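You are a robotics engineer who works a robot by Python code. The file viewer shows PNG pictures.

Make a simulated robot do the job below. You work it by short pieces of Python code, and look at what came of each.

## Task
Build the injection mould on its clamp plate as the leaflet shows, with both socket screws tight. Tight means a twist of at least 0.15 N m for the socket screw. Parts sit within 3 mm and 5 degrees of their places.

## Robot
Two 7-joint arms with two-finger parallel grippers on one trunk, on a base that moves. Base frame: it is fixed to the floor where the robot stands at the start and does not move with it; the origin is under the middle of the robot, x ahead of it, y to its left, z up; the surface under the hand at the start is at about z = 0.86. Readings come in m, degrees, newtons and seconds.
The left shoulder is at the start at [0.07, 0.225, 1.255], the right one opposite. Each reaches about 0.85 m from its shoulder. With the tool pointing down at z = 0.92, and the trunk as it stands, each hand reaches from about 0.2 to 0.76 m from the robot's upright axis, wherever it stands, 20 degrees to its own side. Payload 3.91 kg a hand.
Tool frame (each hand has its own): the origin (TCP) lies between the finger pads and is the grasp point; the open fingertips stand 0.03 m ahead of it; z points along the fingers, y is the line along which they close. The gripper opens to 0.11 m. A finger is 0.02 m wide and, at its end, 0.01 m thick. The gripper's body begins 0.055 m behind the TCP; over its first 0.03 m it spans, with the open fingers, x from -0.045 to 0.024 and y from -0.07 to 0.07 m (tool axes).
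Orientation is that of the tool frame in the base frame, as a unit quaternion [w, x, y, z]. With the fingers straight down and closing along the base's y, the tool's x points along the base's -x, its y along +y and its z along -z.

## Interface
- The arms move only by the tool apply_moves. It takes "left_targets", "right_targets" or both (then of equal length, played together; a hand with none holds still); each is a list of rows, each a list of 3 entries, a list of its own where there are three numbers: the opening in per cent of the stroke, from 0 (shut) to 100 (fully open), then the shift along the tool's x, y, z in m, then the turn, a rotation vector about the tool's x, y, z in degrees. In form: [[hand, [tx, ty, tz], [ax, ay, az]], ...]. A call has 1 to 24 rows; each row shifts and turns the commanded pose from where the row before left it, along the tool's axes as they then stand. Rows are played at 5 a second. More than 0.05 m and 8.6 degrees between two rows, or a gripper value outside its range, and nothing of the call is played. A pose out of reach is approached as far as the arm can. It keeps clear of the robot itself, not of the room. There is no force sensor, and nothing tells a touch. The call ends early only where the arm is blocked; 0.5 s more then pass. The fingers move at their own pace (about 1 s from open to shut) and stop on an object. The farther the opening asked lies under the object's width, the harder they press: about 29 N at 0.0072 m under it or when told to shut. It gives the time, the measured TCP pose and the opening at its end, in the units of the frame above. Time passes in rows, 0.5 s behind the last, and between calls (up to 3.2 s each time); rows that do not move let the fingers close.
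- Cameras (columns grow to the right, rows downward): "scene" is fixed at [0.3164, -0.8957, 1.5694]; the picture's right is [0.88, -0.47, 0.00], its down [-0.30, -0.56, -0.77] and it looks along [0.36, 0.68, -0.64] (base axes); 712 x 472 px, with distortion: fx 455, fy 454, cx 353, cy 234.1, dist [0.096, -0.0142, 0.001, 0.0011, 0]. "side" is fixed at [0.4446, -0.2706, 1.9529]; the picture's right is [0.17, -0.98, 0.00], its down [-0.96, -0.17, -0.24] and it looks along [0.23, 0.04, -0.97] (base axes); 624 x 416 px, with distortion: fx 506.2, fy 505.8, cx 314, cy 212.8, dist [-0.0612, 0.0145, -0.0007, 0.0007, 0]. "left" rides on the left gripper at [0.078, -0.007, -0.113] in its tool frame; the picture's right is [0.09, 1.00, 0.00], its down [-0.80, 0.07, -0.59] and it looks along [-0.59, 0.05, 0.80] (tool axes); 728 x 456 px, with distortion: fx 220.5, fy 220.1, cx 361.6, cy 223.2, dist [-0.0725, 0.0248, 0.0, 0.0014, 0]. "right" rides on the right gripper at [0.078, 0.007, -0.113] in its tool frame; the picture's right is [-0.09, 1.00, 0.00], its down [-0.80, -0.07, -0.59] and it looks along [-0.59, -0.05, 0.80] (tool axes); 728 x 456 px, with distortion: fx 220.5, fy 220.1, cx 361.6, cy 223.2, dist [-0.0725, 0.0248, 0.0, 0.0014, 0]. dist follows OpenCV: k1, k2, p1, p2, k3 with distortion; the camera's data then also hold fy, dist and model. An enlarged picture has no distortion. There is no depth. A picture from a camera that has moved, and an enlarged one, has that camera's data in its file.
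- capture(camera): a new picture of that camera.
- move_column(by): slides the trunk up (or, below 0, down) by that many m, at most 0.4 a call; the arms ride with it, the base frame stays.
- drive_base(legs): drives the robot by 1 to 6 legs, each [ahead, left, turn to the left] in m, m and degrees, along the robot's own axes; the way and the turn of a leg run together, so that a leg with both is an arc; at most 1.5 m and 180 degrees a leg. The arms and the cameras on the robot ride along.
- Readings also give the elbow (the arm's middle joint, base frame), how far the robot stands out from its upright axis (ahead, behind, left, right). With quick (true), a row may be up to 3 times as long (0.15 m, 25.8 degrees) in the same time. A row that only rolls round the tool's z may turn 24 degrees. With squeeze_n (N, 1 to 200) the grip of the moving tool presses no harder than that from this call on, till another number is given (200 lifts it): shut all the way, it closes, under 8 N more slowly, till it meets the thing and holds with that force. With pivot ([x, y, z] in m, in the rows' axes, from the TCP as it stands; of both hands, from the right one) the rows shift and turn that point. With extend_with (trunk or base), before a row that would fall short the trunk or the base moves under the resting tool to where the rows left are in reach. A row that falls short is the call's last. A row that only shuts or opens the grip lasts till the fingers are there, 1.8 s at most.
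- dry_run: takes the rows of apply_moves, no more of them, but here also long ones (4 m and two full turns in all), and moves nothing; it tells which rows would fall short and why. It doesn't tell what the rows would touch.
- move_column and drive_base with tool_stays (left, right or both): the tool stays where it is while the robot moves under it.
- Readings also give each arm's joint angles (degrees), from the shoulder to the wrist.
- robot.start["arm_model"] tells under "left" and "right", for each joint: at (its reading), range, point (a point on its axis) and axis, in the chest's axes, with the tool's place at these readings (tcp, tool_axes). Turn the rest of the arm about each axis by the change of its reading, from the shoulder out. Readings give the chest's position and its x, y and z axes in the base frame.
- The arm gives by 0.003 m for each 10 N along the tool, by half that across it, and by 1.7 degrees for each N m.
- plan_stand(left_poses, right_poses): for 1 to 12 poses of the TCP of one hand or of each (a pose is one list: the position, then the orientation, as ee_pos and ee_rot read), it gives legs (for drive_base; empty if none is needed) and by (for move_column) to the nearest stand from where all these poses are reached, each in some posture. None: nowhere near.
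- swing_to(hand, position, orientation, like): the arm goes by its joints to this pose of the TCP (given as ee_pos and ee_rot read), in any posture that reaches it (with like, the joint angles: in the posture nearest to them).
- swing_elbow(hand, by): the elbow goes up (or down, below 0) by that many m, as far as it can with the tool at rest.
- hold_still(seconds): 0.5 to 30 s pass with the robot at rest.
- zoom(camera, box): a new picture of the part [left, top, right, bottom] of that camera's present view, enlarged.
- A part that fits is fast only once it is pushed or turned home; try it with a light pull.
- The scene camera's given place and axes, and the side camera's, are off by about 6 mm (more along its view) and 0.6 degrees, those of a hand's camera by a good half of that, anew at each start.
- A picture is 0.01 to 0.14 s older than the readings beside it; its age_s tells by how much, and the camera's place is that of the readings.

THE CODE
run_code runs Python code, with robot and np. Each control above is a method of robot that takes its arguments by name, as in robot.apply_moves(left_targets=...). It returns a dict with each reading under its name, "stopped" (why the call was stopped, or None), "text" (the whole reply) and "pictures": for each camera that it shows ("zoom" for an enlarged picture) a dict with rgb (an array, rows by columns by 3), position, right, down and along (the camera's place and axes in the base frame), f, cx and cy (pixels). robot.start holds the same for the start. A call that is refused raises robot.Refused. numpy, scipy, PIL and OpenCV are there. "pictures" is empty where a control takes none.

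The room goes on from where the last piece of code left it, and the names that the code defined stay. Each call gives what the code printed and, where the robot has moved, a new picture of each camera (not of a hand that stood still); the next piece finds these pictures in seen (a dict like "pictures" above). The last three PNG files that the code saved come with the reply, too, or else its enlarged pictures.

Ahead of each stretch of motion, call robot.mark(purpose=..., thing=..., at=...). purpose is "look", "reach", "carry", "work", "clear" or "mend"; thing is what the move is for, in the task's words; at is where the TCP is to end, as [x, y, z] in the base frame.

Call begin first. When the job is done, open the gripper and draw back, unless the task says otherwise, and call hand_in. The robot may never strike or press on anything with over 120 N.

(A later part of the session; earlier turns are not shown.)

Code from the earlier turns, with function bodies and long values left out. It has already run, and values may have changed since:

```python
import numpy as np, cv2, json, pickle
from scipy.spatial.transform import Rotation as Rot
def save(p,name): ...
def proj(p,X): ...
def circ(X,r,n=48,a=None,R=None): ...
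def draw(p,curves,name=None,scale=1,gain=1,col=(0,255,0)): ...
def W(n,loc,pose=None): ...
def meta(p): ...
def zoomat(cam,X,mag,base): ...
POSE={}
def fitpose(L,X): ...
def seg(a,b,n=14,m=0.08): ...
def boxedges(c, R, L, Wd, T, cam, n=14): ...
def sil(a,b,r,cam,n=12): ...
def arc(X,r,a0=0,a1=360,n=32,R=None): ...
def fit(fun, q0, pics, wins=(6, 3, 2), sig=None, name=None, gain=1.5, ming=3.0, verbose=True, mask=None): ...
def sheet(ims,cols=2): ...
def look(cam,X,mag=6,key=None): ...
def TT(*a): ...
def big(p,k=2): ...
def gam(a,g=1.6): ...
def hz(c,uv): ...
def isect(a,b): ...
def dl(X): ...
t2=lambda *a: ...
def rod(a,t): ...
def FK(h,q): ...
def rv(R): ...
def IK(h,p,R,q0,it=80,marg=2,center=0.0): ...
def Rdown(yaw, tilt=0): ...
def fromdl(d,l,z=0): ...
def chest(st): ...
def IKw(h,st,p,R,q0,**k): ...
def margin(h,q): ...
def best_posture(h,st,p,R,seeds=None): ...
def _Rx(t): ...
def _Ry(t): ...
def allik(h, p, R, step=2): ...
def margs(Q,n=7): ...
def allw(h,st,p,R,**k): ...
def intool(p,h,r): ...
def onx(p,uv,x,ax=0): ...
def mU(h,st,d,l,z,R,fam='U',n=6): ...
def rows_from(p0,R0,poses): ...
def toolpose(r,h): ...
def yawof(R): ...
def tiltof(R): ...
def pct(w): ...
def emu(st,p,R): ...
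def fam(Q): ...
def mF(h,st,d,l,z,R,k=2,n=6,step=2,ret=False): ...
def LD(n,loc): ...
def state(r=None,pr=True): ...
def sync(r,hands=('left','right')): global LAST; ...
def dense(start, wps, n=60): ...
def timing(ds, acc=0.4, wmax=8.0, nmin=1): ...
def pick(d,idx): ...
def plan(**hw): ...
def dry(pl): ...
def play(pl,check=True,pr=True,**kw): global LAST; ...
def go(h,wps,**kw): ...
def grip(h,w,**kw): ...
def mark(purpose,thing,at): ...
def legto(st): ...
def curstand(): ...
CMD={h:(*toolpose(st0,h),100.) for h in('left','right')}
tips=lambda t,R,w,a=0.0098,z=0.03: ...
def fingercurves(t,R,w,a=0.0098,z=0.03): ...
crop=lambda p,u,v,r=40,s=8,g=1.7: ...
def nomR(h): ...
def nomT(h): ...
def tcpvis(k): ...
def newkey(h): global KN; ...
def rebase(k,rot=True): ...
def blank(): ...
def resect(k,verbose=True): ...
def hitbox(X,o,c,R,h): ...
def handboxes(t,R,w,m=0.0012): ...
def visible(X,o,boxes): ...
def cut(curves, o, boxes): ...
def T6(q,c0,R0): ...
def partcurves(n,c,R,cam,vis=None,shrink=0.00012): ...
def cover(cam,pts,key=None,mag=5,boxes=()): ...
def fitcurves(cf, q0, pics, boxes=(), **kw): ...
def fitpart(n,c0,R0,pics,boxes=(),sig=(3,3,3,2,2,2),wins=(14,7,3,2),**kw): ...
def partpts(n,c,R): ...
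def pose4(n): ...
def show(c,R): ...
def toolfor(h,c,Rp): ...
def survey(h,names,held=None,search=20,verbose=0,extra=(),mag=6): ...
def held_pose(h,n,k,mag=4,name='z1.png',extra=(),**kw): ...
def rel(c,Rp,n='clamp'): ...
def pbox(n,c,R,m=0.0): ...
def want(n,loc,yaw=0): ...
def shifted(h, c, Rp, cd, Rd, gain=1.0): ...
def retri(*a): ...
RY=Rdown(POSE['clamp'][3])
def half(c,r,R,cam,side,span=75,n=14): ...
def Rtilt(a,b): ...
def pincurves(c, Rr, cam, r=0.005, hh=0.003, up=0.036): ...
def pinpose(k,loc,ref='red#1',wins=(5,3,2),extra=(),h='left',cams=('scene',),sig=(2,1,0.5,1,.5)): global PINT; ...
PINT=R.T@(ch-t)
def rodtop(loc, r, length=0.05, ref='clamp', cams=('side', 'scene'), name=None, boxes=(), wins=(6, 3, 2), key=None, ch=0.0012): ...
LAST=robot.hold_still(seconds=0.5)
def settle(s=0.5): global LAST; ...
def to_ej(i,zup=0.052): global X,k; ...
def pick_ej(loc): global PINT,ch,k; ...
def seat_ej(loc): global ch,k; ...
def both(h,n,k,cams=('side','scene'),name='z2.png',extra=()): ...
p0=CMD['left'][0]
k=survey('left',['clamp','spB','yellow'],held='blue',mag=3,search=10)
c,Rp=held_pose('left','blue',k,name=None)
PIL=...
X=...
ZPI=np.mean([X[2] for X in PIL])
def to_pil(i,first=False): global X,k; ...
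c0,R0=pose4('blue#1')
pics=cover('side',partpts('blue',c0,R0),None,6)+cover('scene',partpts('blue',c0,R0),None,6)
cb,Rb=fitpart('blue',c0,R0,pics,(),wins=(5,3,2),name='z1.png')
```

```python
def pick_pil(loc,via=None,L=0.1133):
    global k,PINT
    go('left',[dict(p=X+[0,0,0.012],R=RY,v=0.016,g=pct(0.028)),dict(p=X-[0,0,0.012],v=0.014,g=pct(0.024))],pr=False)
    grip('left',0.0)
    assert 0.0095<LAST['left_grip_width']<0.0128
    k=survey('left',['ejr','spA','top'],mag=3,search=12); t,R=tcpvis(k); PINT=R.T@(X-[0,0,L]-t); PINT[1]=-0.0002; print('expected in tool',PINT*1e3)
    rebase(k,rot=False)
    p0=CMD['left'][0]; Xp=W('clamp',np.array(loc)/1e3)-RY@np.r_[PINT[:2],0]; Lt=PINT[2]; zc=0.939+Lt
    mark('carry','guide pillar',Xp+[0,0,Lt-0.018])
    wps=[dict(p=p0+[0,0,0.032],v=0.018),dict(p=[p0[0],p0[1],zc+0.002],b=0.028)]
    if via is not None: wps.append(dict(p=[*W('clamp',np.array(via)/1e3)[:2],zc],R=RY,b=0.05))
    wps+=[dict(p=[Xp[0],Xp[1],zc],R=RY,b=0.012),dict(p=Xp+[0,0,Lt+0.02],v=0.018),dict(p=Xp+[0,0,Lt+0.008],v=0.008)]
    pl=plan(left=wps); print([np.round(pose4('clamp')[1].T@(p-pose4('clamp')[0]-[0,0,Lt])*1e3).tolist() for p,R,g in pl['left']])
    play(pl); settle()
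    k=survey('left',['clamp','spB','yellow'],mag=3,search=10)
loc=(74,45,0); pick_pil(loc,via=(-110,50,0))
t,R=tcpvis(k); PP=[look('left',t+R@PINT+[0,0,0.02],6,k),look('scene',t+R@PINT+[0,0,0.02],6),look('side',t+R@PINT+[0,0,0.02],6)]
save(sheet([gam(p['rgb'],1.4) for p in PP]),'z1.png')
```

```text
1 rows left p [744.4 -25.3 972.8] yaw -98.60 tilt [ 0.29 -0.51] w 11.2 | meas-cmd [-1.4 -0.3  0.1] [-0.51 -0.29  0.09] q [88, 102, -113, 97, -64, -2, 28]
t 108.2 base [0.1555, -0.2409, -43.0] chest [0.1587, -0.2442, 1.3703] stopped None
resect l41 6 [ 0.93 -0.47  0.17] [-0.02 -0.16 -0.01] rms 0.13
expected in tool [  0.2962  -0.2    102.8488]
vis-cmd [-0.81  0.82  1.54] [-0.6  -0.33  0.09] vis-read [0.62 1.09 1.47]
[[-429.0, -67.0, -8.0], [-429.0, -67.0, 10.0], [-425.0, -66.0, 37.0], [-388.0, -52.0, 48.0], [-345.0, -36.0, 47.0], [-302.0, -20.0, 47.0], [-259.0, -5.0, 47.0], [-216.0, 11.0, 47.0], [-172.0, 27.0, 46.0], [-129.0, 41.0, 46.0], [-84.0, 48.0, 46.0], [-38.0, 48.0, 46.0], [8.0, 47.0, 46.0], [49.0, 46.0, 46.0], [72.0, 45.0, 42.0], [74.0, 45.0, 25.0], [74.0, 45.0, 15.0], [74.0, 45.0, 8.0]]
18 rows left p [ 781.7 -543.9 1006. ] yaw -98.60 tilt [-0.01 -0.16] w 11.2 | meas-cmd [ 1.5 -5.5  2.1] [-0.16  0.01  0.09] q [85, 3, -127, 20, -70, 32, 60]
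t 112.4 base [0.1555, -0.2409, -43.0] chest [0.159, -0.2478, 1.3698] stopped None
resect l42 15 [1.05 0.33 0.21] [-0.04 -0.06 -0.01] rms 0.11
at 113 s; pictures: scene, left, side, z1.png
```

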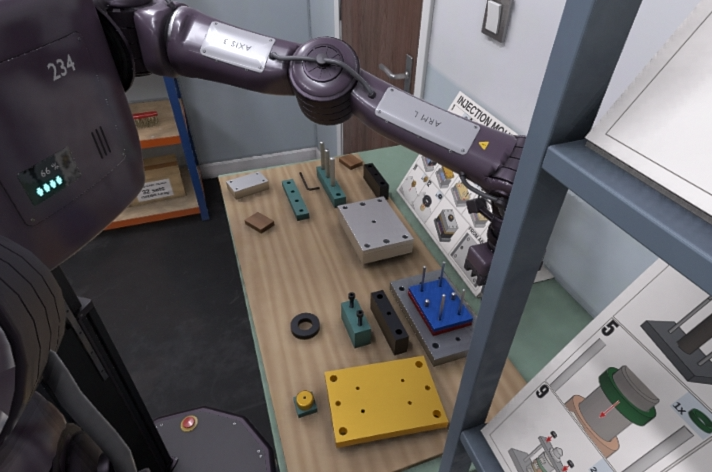

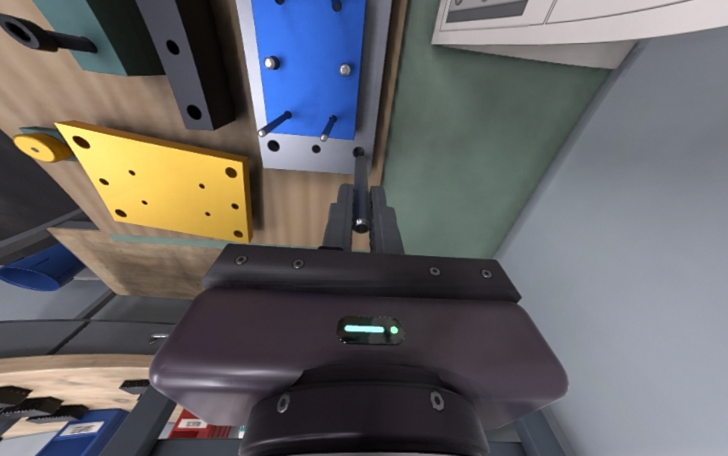

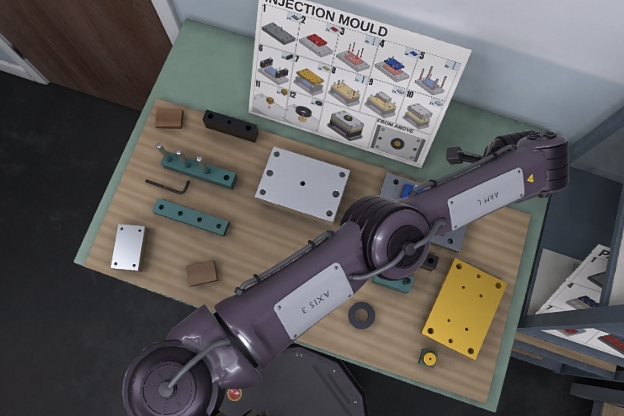

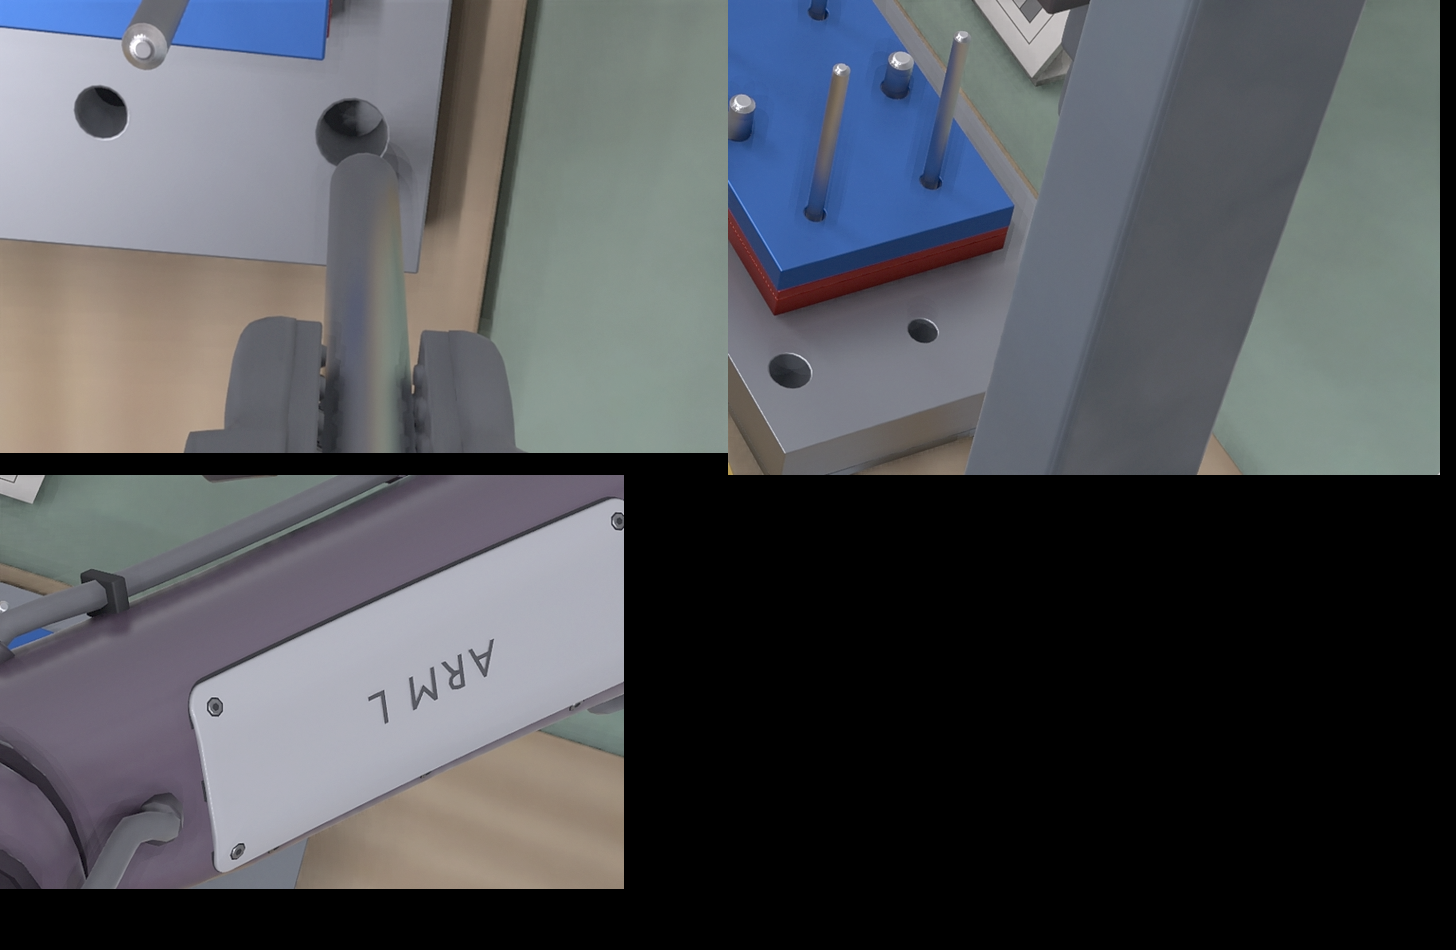

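```python
# chamfer and radius from the pillars still in the rack
def topcurves(c,Ra,cam,r,rf,chh,length):
    z=Ra[:,2]; return sil(c-z*(chh+0.001),c-z*length,r,cam,14)+[arc(c,rf,R=Ra,n=20),half(c-z*chh,r,Ra,cam,'near',60,12)]
P=[look('side',PIL[1]-[0,0,0.02],6),look('scene',PIL[1]-[0,0,0.02],6)]
for i in range(3):
    c0=np.r_[PIL[i][:2],ZPI]
    f=lambda q,cam:topcurves(c0+q[:3]/1e3,Rtilt(q[3],q[4]),cam,q[5]/1e3,q[6]/1e3,q[7]/1e3,0.035)
    q=fitcurves(f,[0,0,0,0,0,6,4.0,2],P,(),wins=(3,2),sig=(1,1,1,1,1,.3,.5,.5))
    if i==1: u,v=proj(P[1],c0)[0]; u2,v2=proj(P[0],c0)[0]; ims=[draw(p,f(q,p['position']),scale=8)[int(8*b)-250:int(8*b)+250,int(8*a)-250:int(8*a)+250] for p,a,b in((P[1],u,v),(P[0],u2,v2))]
    PIL[i]=c0+q[:3]/1e3*[1,1,0]
p=look('left',t+R@[0,0,0.005],6,k); ims.append(gam(p['rgb'],1.6)); ims.append(gam(PP[0]['rgb'][60:300,240:480],1.4).repeat(2,0).repeat(2,1))
save(sheet(ims),'z1.png')
```

```text
fit [-0.12  0.46  0.74  0.09  0.11  5.88  4.24  1.98] sd [0.04 0.06 0.09 0.26 0.35 0.02 0.04 0.1 ] inl [(51, 60), (55, 60)]
fit [-0.24  1.16  0.79  0.51  0.04  6.    4.18  1.87] sd [0.05 0.05 0.09 0.3  0.36 0.03 0.04 0.1 ] inl [(55, 60), (53, 60)]
fit [ 0.1   1.07  0.87  0.12 -0.06  6.01  4.15  1.92] sd [0.05 0.05 0.1  0.3  0.33 0.03 0.04 0.11] inl [(51, 60), (43, 60)]
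at 113 s; pictures: z1.png
```

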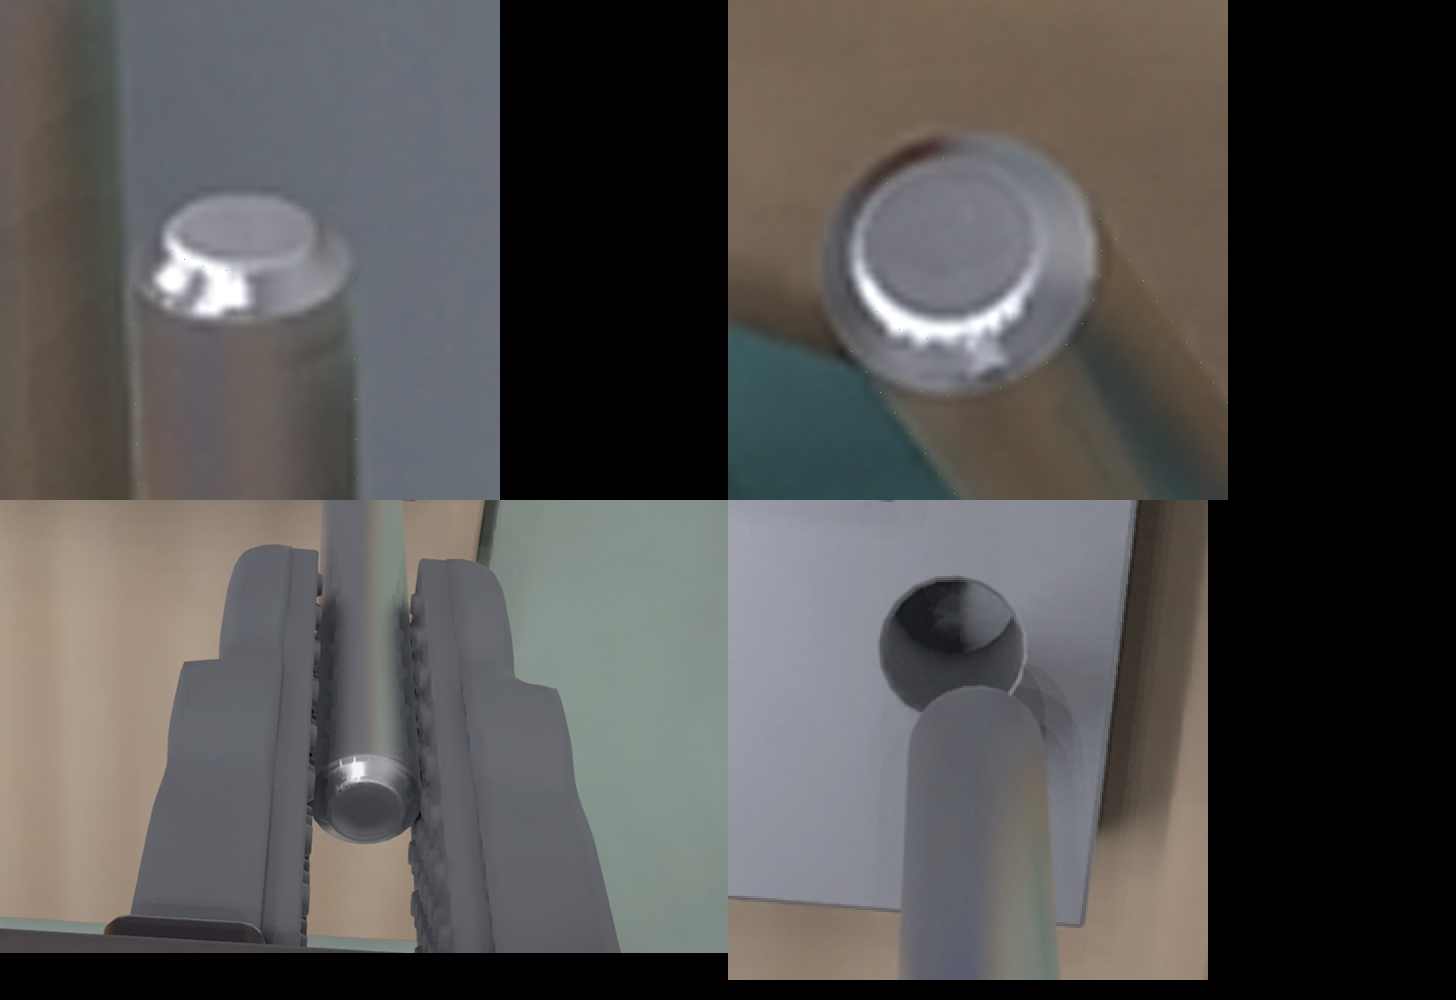

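```python
lib14 = r'''
def pilcurves(c,Ra,cam,L=0.1142,r=0.006,ch=0.002):
    z=Ra[:,2]; top=c+z*L
    return [half(c+z*ch,r,Ra,cam,'near',80,24),arc(top-z*ch,r,R=Ra,n=24)]+sil(c+z*(ch+0.002),c+z*0.07,r,cam,20)
def pilpose(k,loc,wins=(8,4,2),cams=(),sig=(1,1,0.6,1,.5),h='left',hide=0):
    global PINT,PAX
    t,R=tcpvis(k); c0=t+R@PINT; hb=handboxes(t,R,0.0135,m=0); hb.append(pbox('clamp',*pose4('clamp')))
    P=[look(h,c0+[0,0,0.05],5,k)]+[look(cm,c0+[0,0,0.03],6) for cm in cams]
    Rr=R@np.diag([-1.,1,-1]); f=lambda q,cam:pilcurves(c0+Rr@q[:3]/1e3,Rr@Rtilt(q[3],q[4]),cam)
    q=fitcurves(f,np.zeros(5),P,hb,wins=wins,sig=sig,ming=2); c=c0+Rr@q[:3]/1e3; PINT=R.T@(c-t); PAX=Rr@Rtilt(q[3],q[4]); R0=pose4('clamp')[1]
    d=R0.T@(c-W('clamp',np.array(loc)/1e3))*1e3; print('end in tool',np.round(PINT*1e3,2),'lean',np.round(np.degrees((R0.T@PAX[:,2])[:2]),2),'off hole',np.round(d,2))
    save(sheet([draw(p,f(q,p['position']),scale=2,gain=1.3)[:,300:-300] for p in P]),'z1.png'); return c
'''
open('lib14.py','w').write(lib14); exec(lib14)
ZPI=0.9855
PINT=np.array([0.0003,-0.0002,0.1029]); ch=pilpose(k,loc)
print(dry(plan(left=[dict(p=CMD['left'][0]+[0,0,-0.035])])))
```

```text
fit [-0.42 -0.13 -0.74  0.41  0.12] sd [0.12 0.02 0.35 0.07 0.02] inl [(71, 88)]
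end in tool [  0.72  -0.33 103.64] lean [0.28 0.06] off hole [ 4.95  2.74 10.1 ]
every row is in reach
at 113 s; pictures: scene, side, z1.png
```

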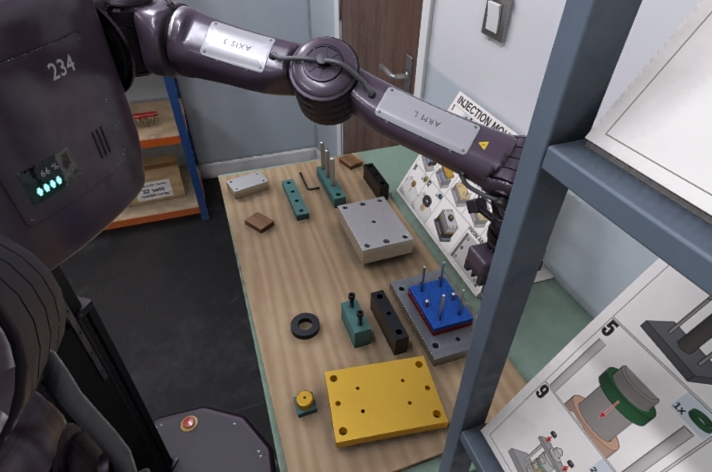

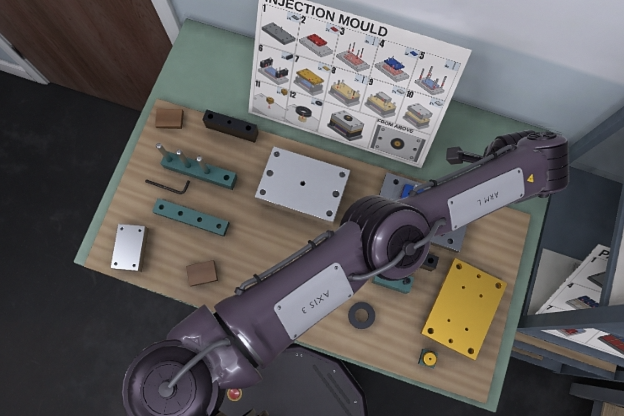

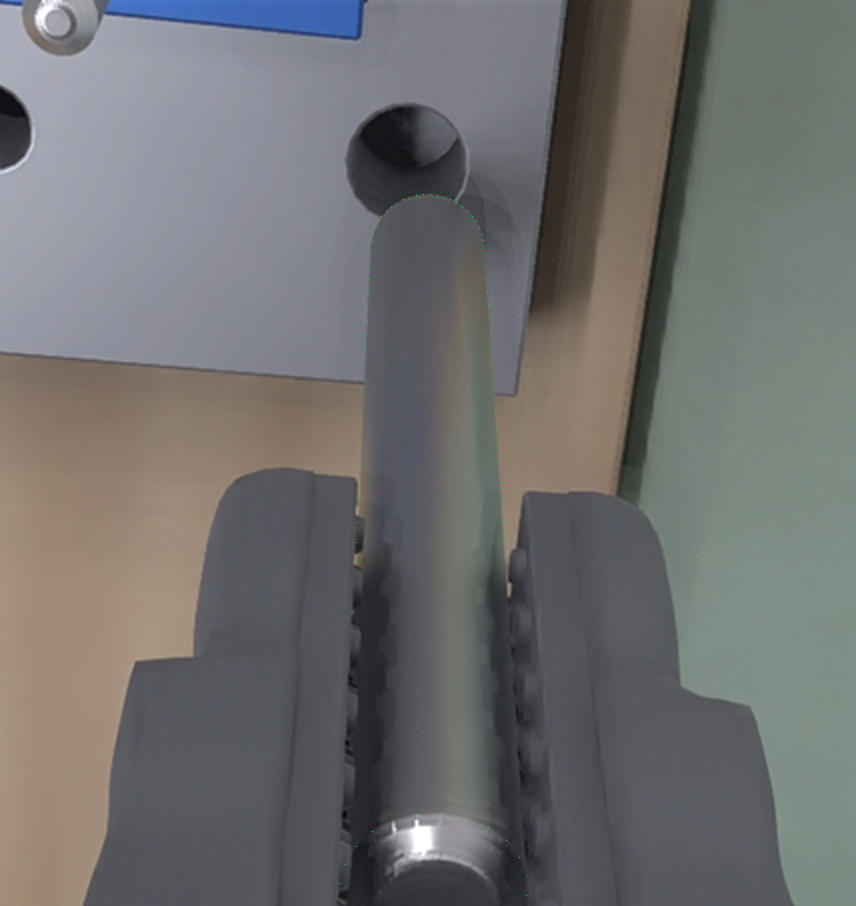

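```python
def rebase(k,rot=0.4,gain=1.0):
    h='left' if k[0]=='l' else 'right'; p,R=tcpvis(k); c=CMD[h]; e=rv(R@c[1].T)
    print('vis-cmd',np.round((p-c[0])*1e3,2),np.round(np.degrees(e),2))
    CMD[h]=(c[0]+gain*(p-c[0]),Rot.from_rotvec(float(rot)*e).as_matrix()@c[1],c[2])
def endtarget(k,c,cd,h='left'):
    # TCP place that brings the held thing's point c to cd
    return tcpvis(k)[0]+cd-c
Xp=W('clamp',np.array(loc)/1e3); pt=endtarget(k,ch,Xp+[0,0,0.0015]); rebase(k,rot=0)
go('left',[dict(p=pt,v=0.003)],pr='left')
k=survey('left',['clamp','spB','yellow'],mag=3,search=10); ch=pilpose(k,loc,wins=(4,2))
```

```text
vis-cmd [ 1.94 -5.5   2.89] [-0.13 -0.05  0.1 ]
4 rows left p [ 778.9 -538.4  997. ] yaw -98.44 tilt [-0.01 -0.16] w 11.2 | meas-cmd [-1.2  0.2 -1.2] [-0.16  0.01  0.25] q [85, 5, -122, 24, -70, 27, 60]
t 114.1 base [0.1555, -0.2409, -43.0] chest [0.1593, -0.2476, 1.3698] stopped None
resect l43 14 [0.55 0.3  0.38] [ 0.06 -0.01  0.04] rms 0.14
fit [-0.01  0.05 -0.01  0.38  0.05] sd [0.11 0.02 0.33 0.06 0.02] inl [(70, 88)]
end in tool [  0.73  -0.28 103.65] lean [ 0.17 -0.04] off hole [ 0.7  -0.91  0.68]
at 114 s; pictures: scene, left, side, z1.png
```

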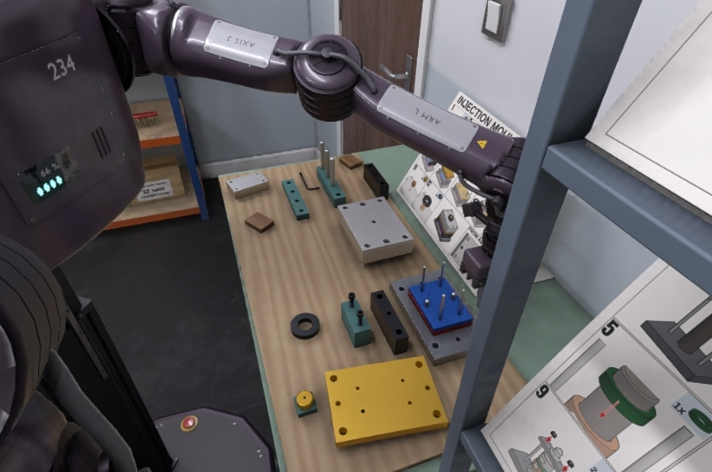

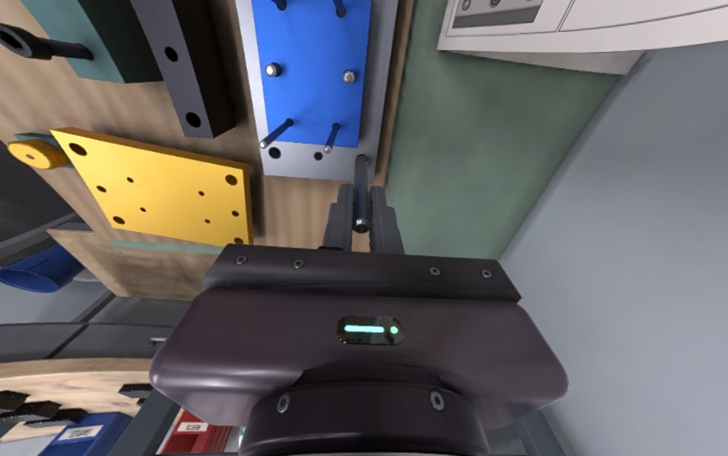

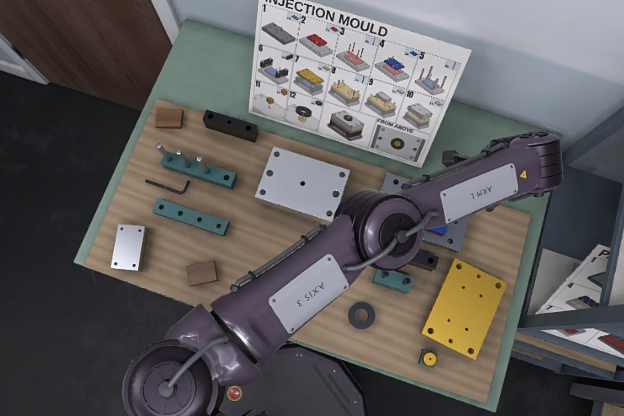

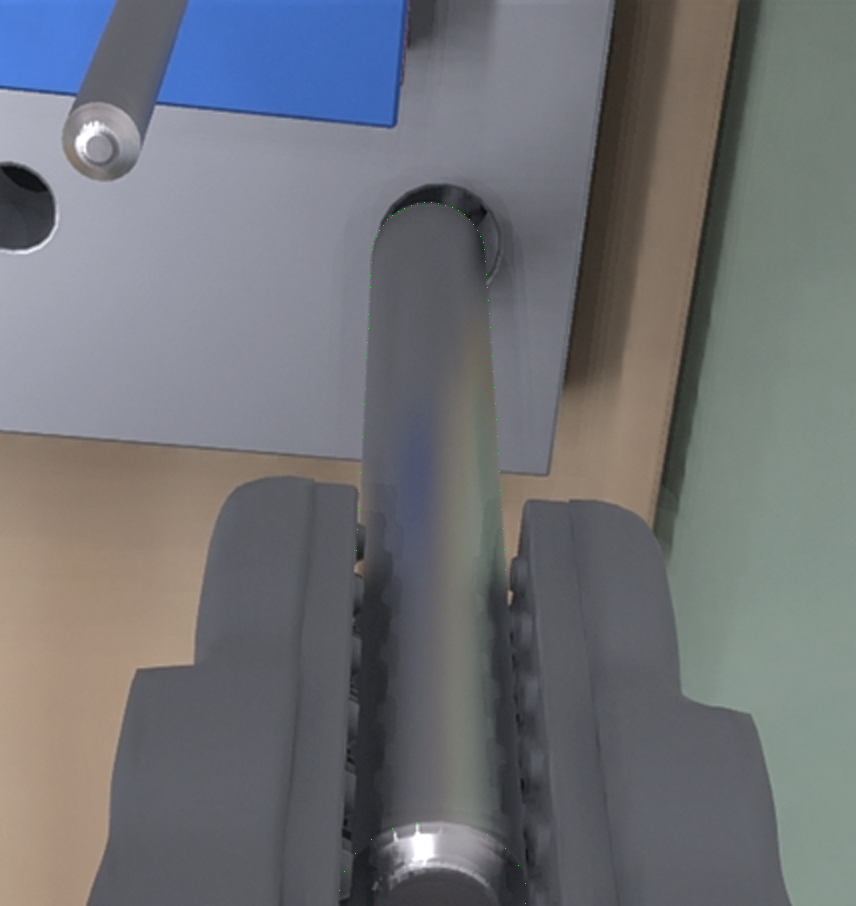

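```python
pt=endtarget(k,ch,Xp); rebase(k,rot=0,gain=0.65)
go('left',[dict(p=pt,v=0.001),dict(p=pt-[0,0,0.004],v=0.002),dict(p=pt-[0,0,0.012],v=0.004)],pr='left')
k=survey('left',['clamp','spB','yellow'],mag=3,search=10); ch=pilpose(k,loc,wins=(4,2),sig=(.5,.5,.5,1,.5)); print((tcpvis(k)[0]-CMD['left'][0])*1e3)
```

```text
vis-cmd [-1.07 -0.41 -0.81] [-0.22 -0.05  0.14]
6 rows left p [ 780.4 -538.1  983.5] yaw -98.60 tilt [ 0.07 -0.09] w 11.2 | meas-cmd [ 0.3  0.3 -1.2] [-0.09 -0.07  0.09] q [83, 4, -125, 21, -68, 29, 60]
t 115.8 base [0.1555, -0.2409, -43.0] chest [0.1594, -0.2476, 1.3698] stopped None
resect l44 14 [-0.43 -0.28  1.16] [ 0.11 -0.08  0.08] rms 0.16
fit [0.16 0.04 0.18 0.22 0.01] sd [0.32 0.04 0.41 0.24 0.03] inl [(39, 58)]
end in tool [  0.57  -0.24 103.47] lean [ 0.07 -0.19] off hole [  0.47   0.03 -12.41]
[-0.275  -0.3635 -0.5987]
at 116 s; pictures: scene, left, side, z1.png
```

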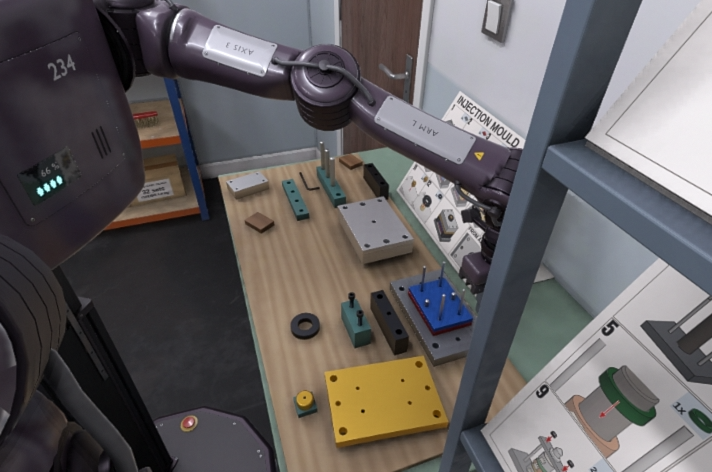

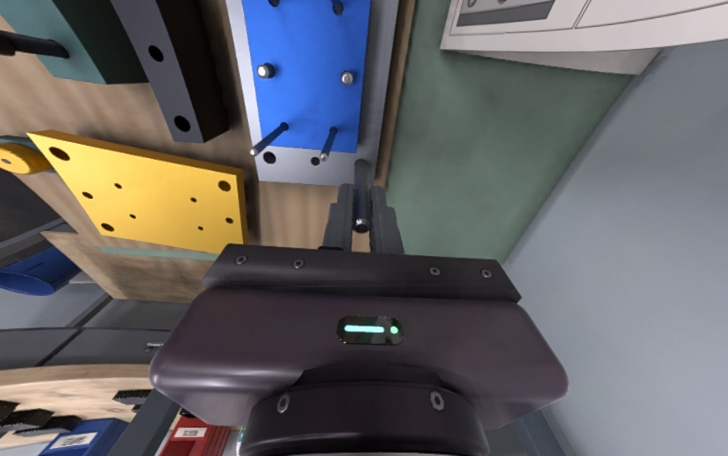

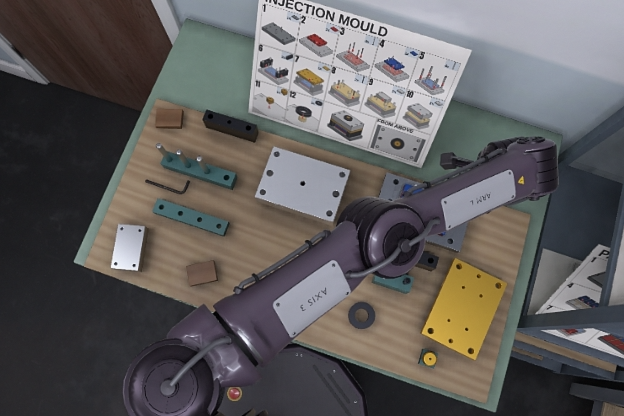

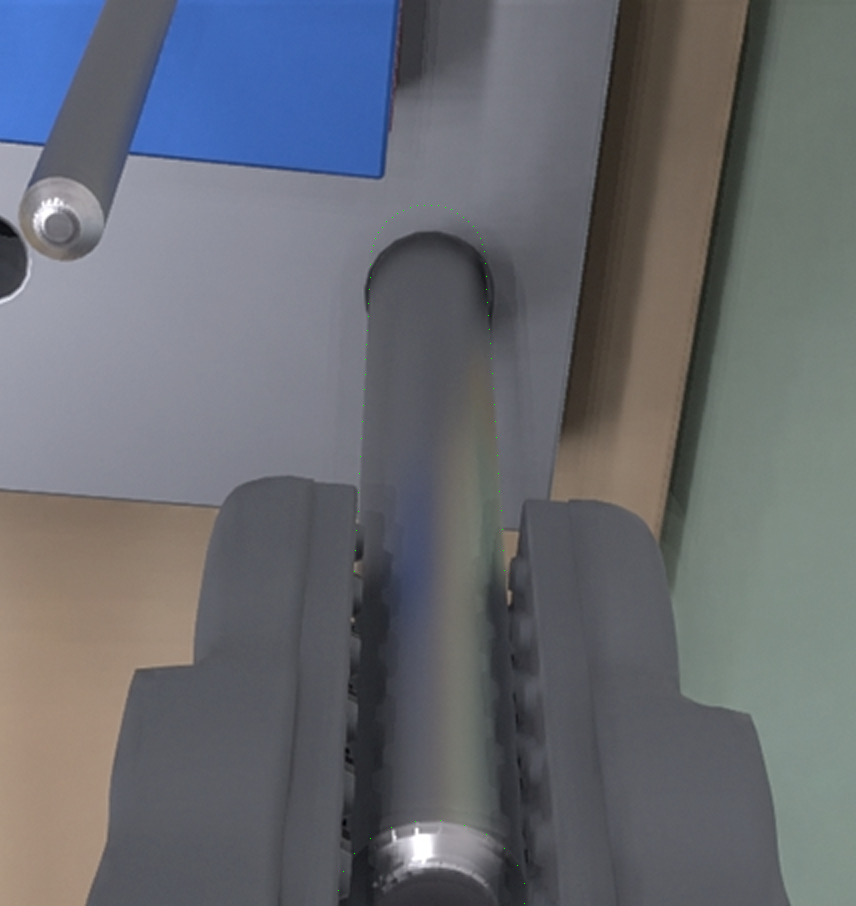

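```python
go('left',[dict(p=pt-[0,0,0.0225],v=0.003)],pr='left')
k=survey('left',['clamp','spB','yellow'],mag=3,search=10); ch=pilpose(k,loc,wins=(4,2),sig=(.3,.5,1,1,.5)); print((tcpvis(k)[0]-CMD['left'][0])*1e3)
print('TCP above clamp',(tcpvis(k)[0][2]-POSE['clamp'][2])*1e3)
```

```text
4 rows left p [ 780.5 -539.1  978.1] yaw -98.44 tilt [ 0.15 -0.17] w 11.2 | meas-cmd [ 0.4 -0.7  3.9] [-0.17 -0.15  0.25] q [82, 2, -128, 18, -67, 32, 60]
t 116.8 base [0.1555, -0.2409, -43.0] chest [0.1582, -0.2459, 1.3699] stopped None
resect l45 14 [ 0.41 -0.11  0.54] [ 0.1  -0.05  0.04] rms 0.18
fit [-0.01 -0.03  0.93 -0.06  0.03] sd [0.26 0.04 0.56 0.25 0.04] inl [(34, 56)]
end in tool [  0.58  -0.26 102.54] lean [-0.28 -0.22] off hole [  0.21   0.29 -17.22]
[-0.0213 -0.0384  4.169 ]
TCP above clamp 85.32030337348218
at 117 s; pictures: scene, left, side, z1.png
```

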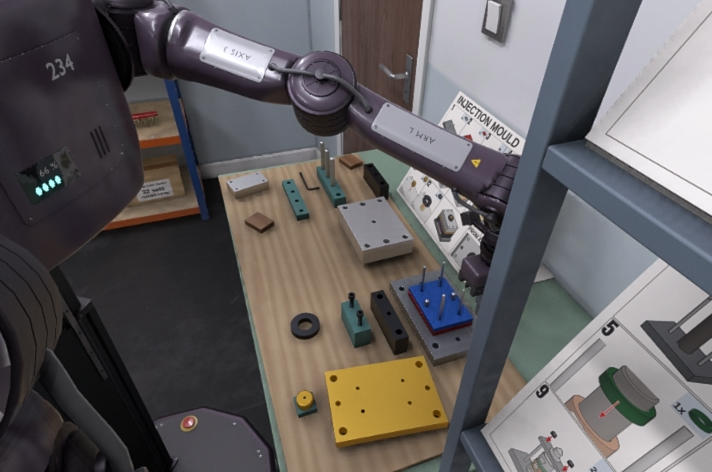

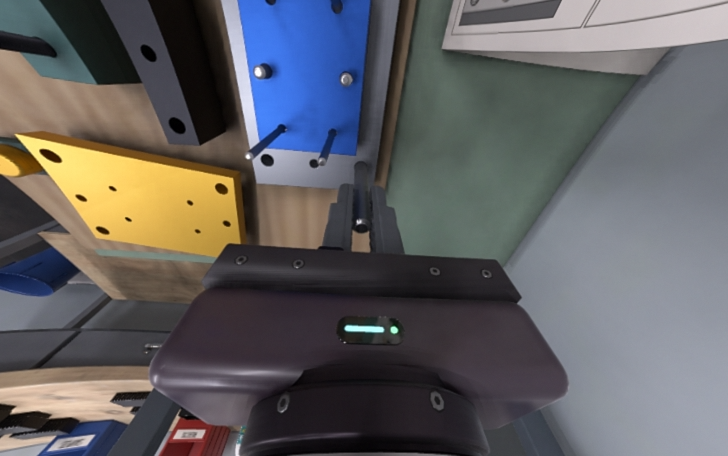

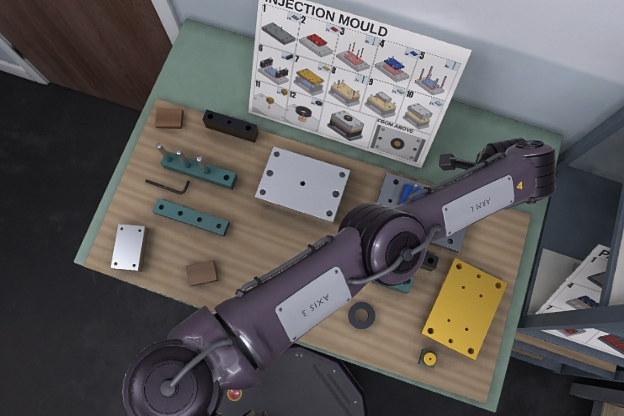

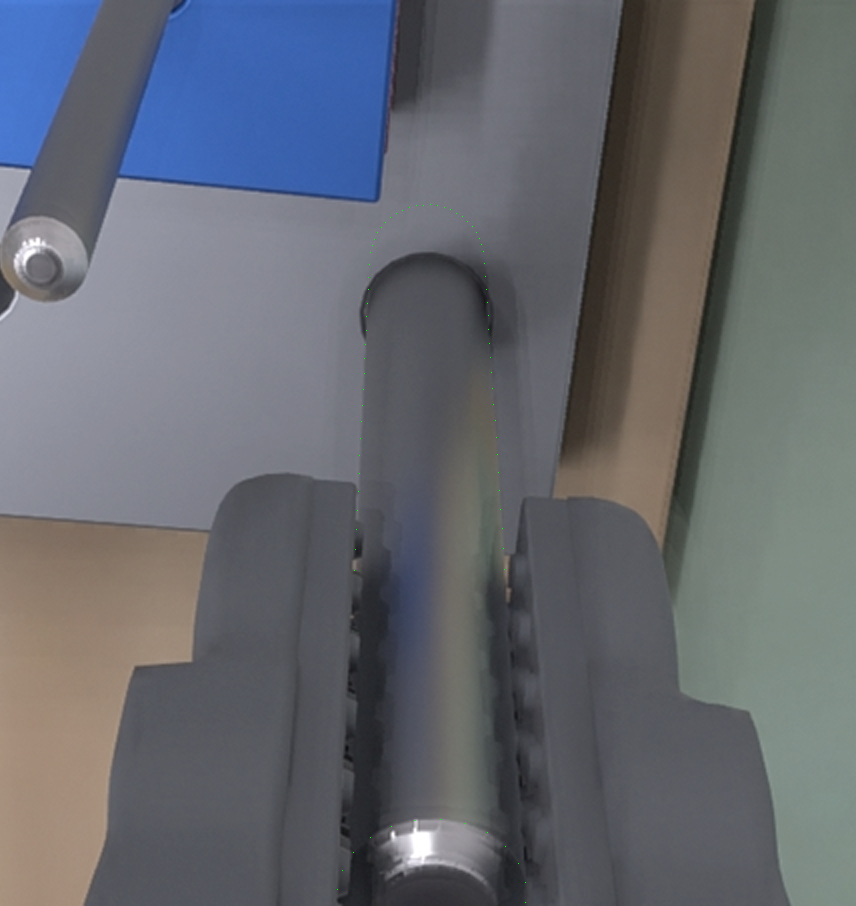

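```python
mark('work','guide pillar',pt-[0,0,0.0155])
go('left',[dict(p=pt-[0,0,0.0155],v=0.003)],pr='left')
k=survey('left',['clamp','spB','yellow'],mag=3,search=10); print((tcpvis(k)[0]-CMD['left'][0])*1e3)
print('TCP above clamp',(tcpvis(k)[0][2]-POSE['clamp'][2])*1e3); PINT[2]=0.1035; ch=pilpose(k,loc,wins=(4,2),sig=(.3,.5,1,1,.5))
```

```text
3 rows left p [ 780.8 -537.8  980.7] yaw -98.51 tilt [-0.1  -0.24] w 11.2 | meas-cmd [ 0.7  0.6 -0.5] [-0.24  0.1   0.17] q [82, 3, -126, 19, -68, 31, 60]
t 117.9 base [0.1555, -0.2409, -43.0] chest [0.1591, -0.2469, 1.3708] stopped None
resect l46 14 [-0.1   0.25  0.23] [ 0.05 -0.11  0.  ] rms 0.15
[ 0.0651 -0.0717 -0.3918]
TCP above clamp 87.75947138687556
fit [0.07 0.04 0.54 0.06 0.02] sd [0.26 0.04 0.62 0.27 0.04] inl [(35, 56)]
end in tool [  0.51  -0.23 102.96] lean [-0.15 -0.01] off hole [  0.27   0.03 -15.2 ]
at 118 s; pictures: scene, side, z1.png
```

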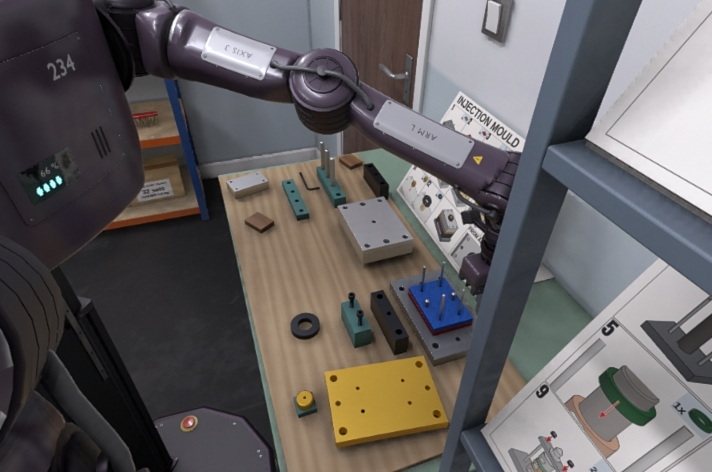

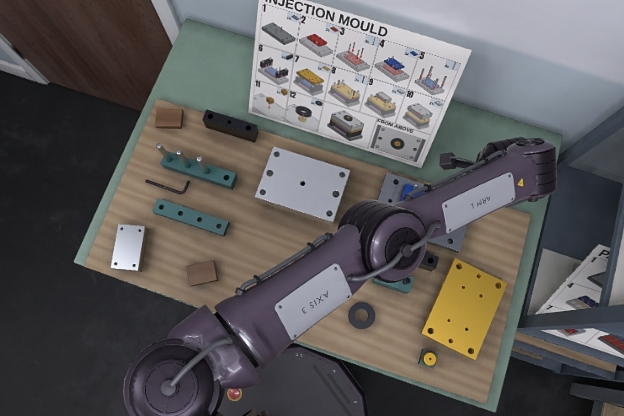

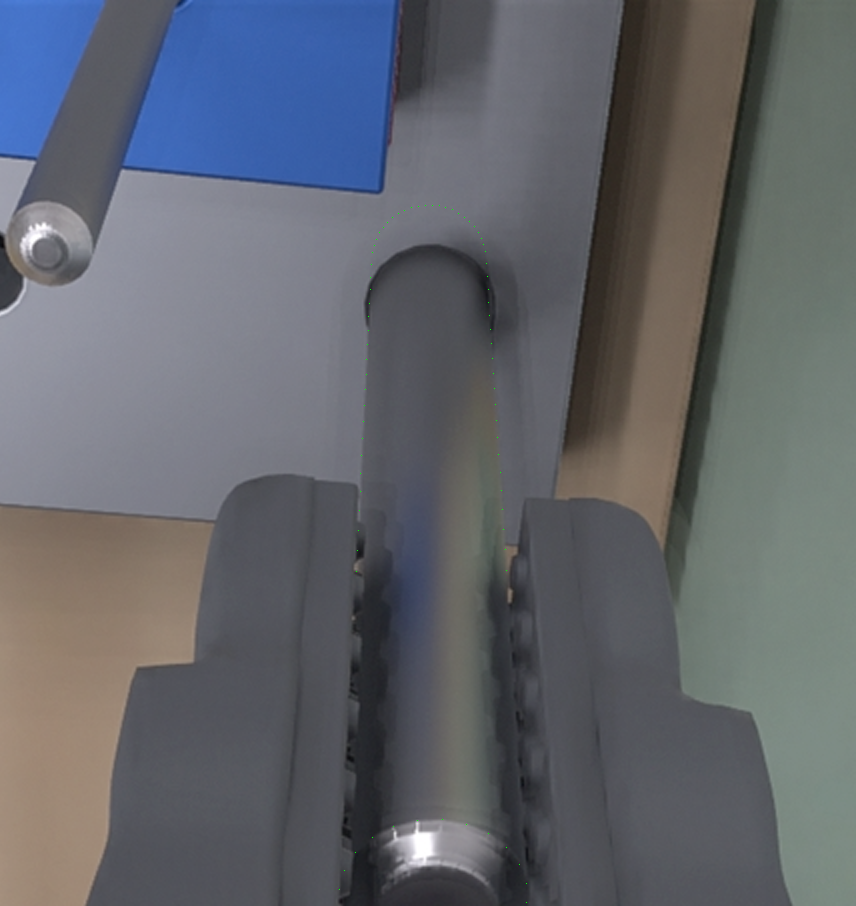

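```python
p=PP[0]; Xh=W('clamp',(0.074,0.045,0))
im=draw(p,[circ(Xh-[0,0,d],0.0063,200) for d in (0,0.018,0.0217)],scale=6,gain=1.6); u,v=proj(p,Xh)[0]
ims=[im[int(6*v)-330:int(6*v)+330,int(6*u)-330:int(6*u)+330]]
Xs=W('clamp',(0.074,0,0)); im=draw(p,[circ(Xs-[0,0,d],0.0045,200) for d in (0,0.018)],scale=6,gain=1.6); u,v=proj(p,Xs)[0]
ims.append(im[int(6*v)-330:int(6*v)+330,int(6*u)-330:int(6*u)+330]); save(sheet(ims),'z1.png')
```

```text
at 118 s; pictures: z1.png
```

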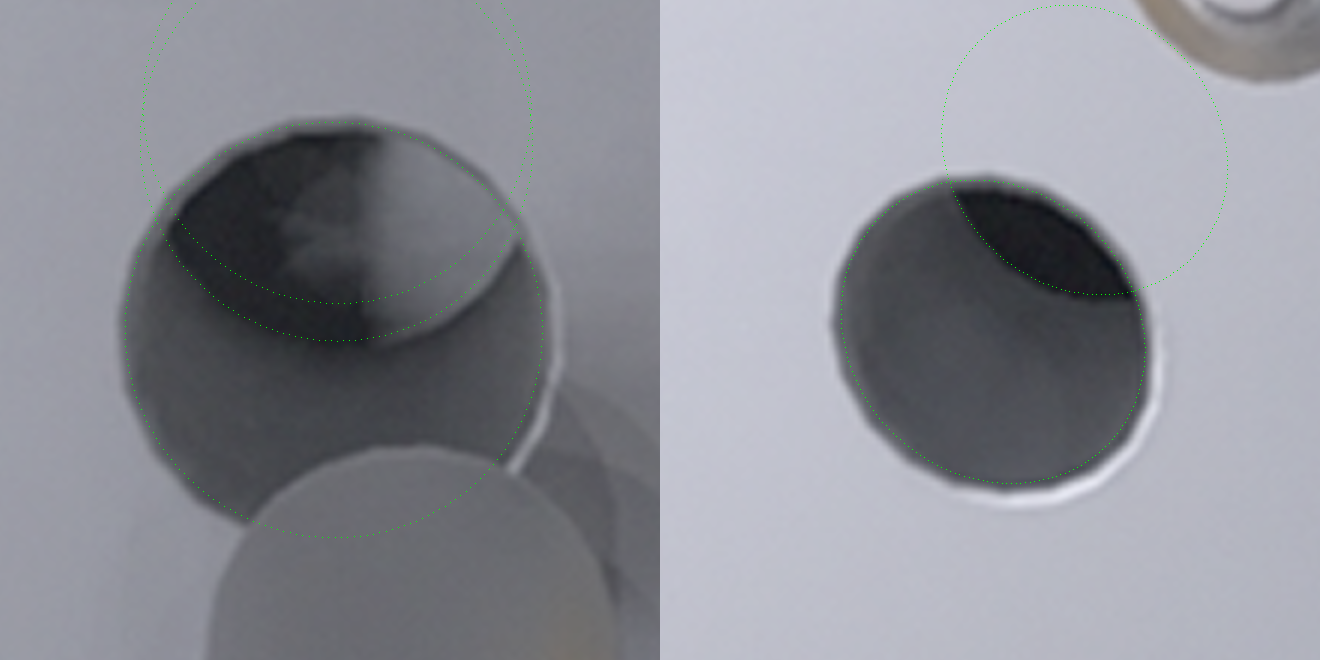

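```python
mark('carry','guide pillar',pt-[0,0,0.018])
go('left',[dict(p=pt-[0,0,0.0195],v=0.003)],pr='left')
def to_pil(i):
    global X,k
    p0=CMD['left'][0]
    mark('clear','guide pillar',[p0[0],p0[1],1.035]); grip('left',0.028,pr=False)
    X=np.r_[PIL[i][:2],ZPI]
    mark('reach','guide pillar',X-[0,0,0.012])
    go('left',[dict(p=[p0[0],p0[1],1.02],v=0.03),dict(p=[p0[0],p0[1],1.04],b=0.018),dict(p=X+[0,0,0.052],R=RY,g=pct(0.032),b=0.012),dict(p=X+[0,0,0.036],v=0.008)],pr='left')
    k=survey('left',['ejr','spA','top'],mag=3,search=12); rebase(k,rot=0.3)
to_pil(2)
rodtop((74,45,96.2),0.006,0.06,cams=('side',),ch=0.00125,name='z1.png')
```

```text
2 rows left p [ 780.  -538.2  977.8] yaw -98.60 tilt [ 0.06 -0.25] w 11.2 | meas-cmd [-0.1  0.2  0.6] [-0.25 -0.06  0.09] q [82, 3, -126, 19, -67, 31, 60]
t 118.4 base [0.1555, -0.2409, -43.0] chest [0.159, -0.2469, 1.3709] stopped None
18 rows left p [ 749.7   24.1 1018.2] yaw -98.60 tilt [ 0.05 -0.41] w 31.0 | meas-cmd [-2.1  4.3 -3.3] [-0.41 -0.05  0.09] q [80, 109, -100, 96, -70, 2, 21]
t 123.7 base [0.1555, -0.2409, -43.0] chest [0.1582, -0.2438, 1.3708] stopped None
resect l47 7 [0.75 0.1  0.37] [-0.04 -0.17 -0.02] rms 0.09
vis-cmd [-1.44  4.76 -3.34] [-0.51 -0.13  0.04]
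rod (74, 45, 96.2) top off [-0.41 -0.64 -1.66] lean [-0.6  -1.33]
at 124 s; pictures: scene, left, side, z1.png
```

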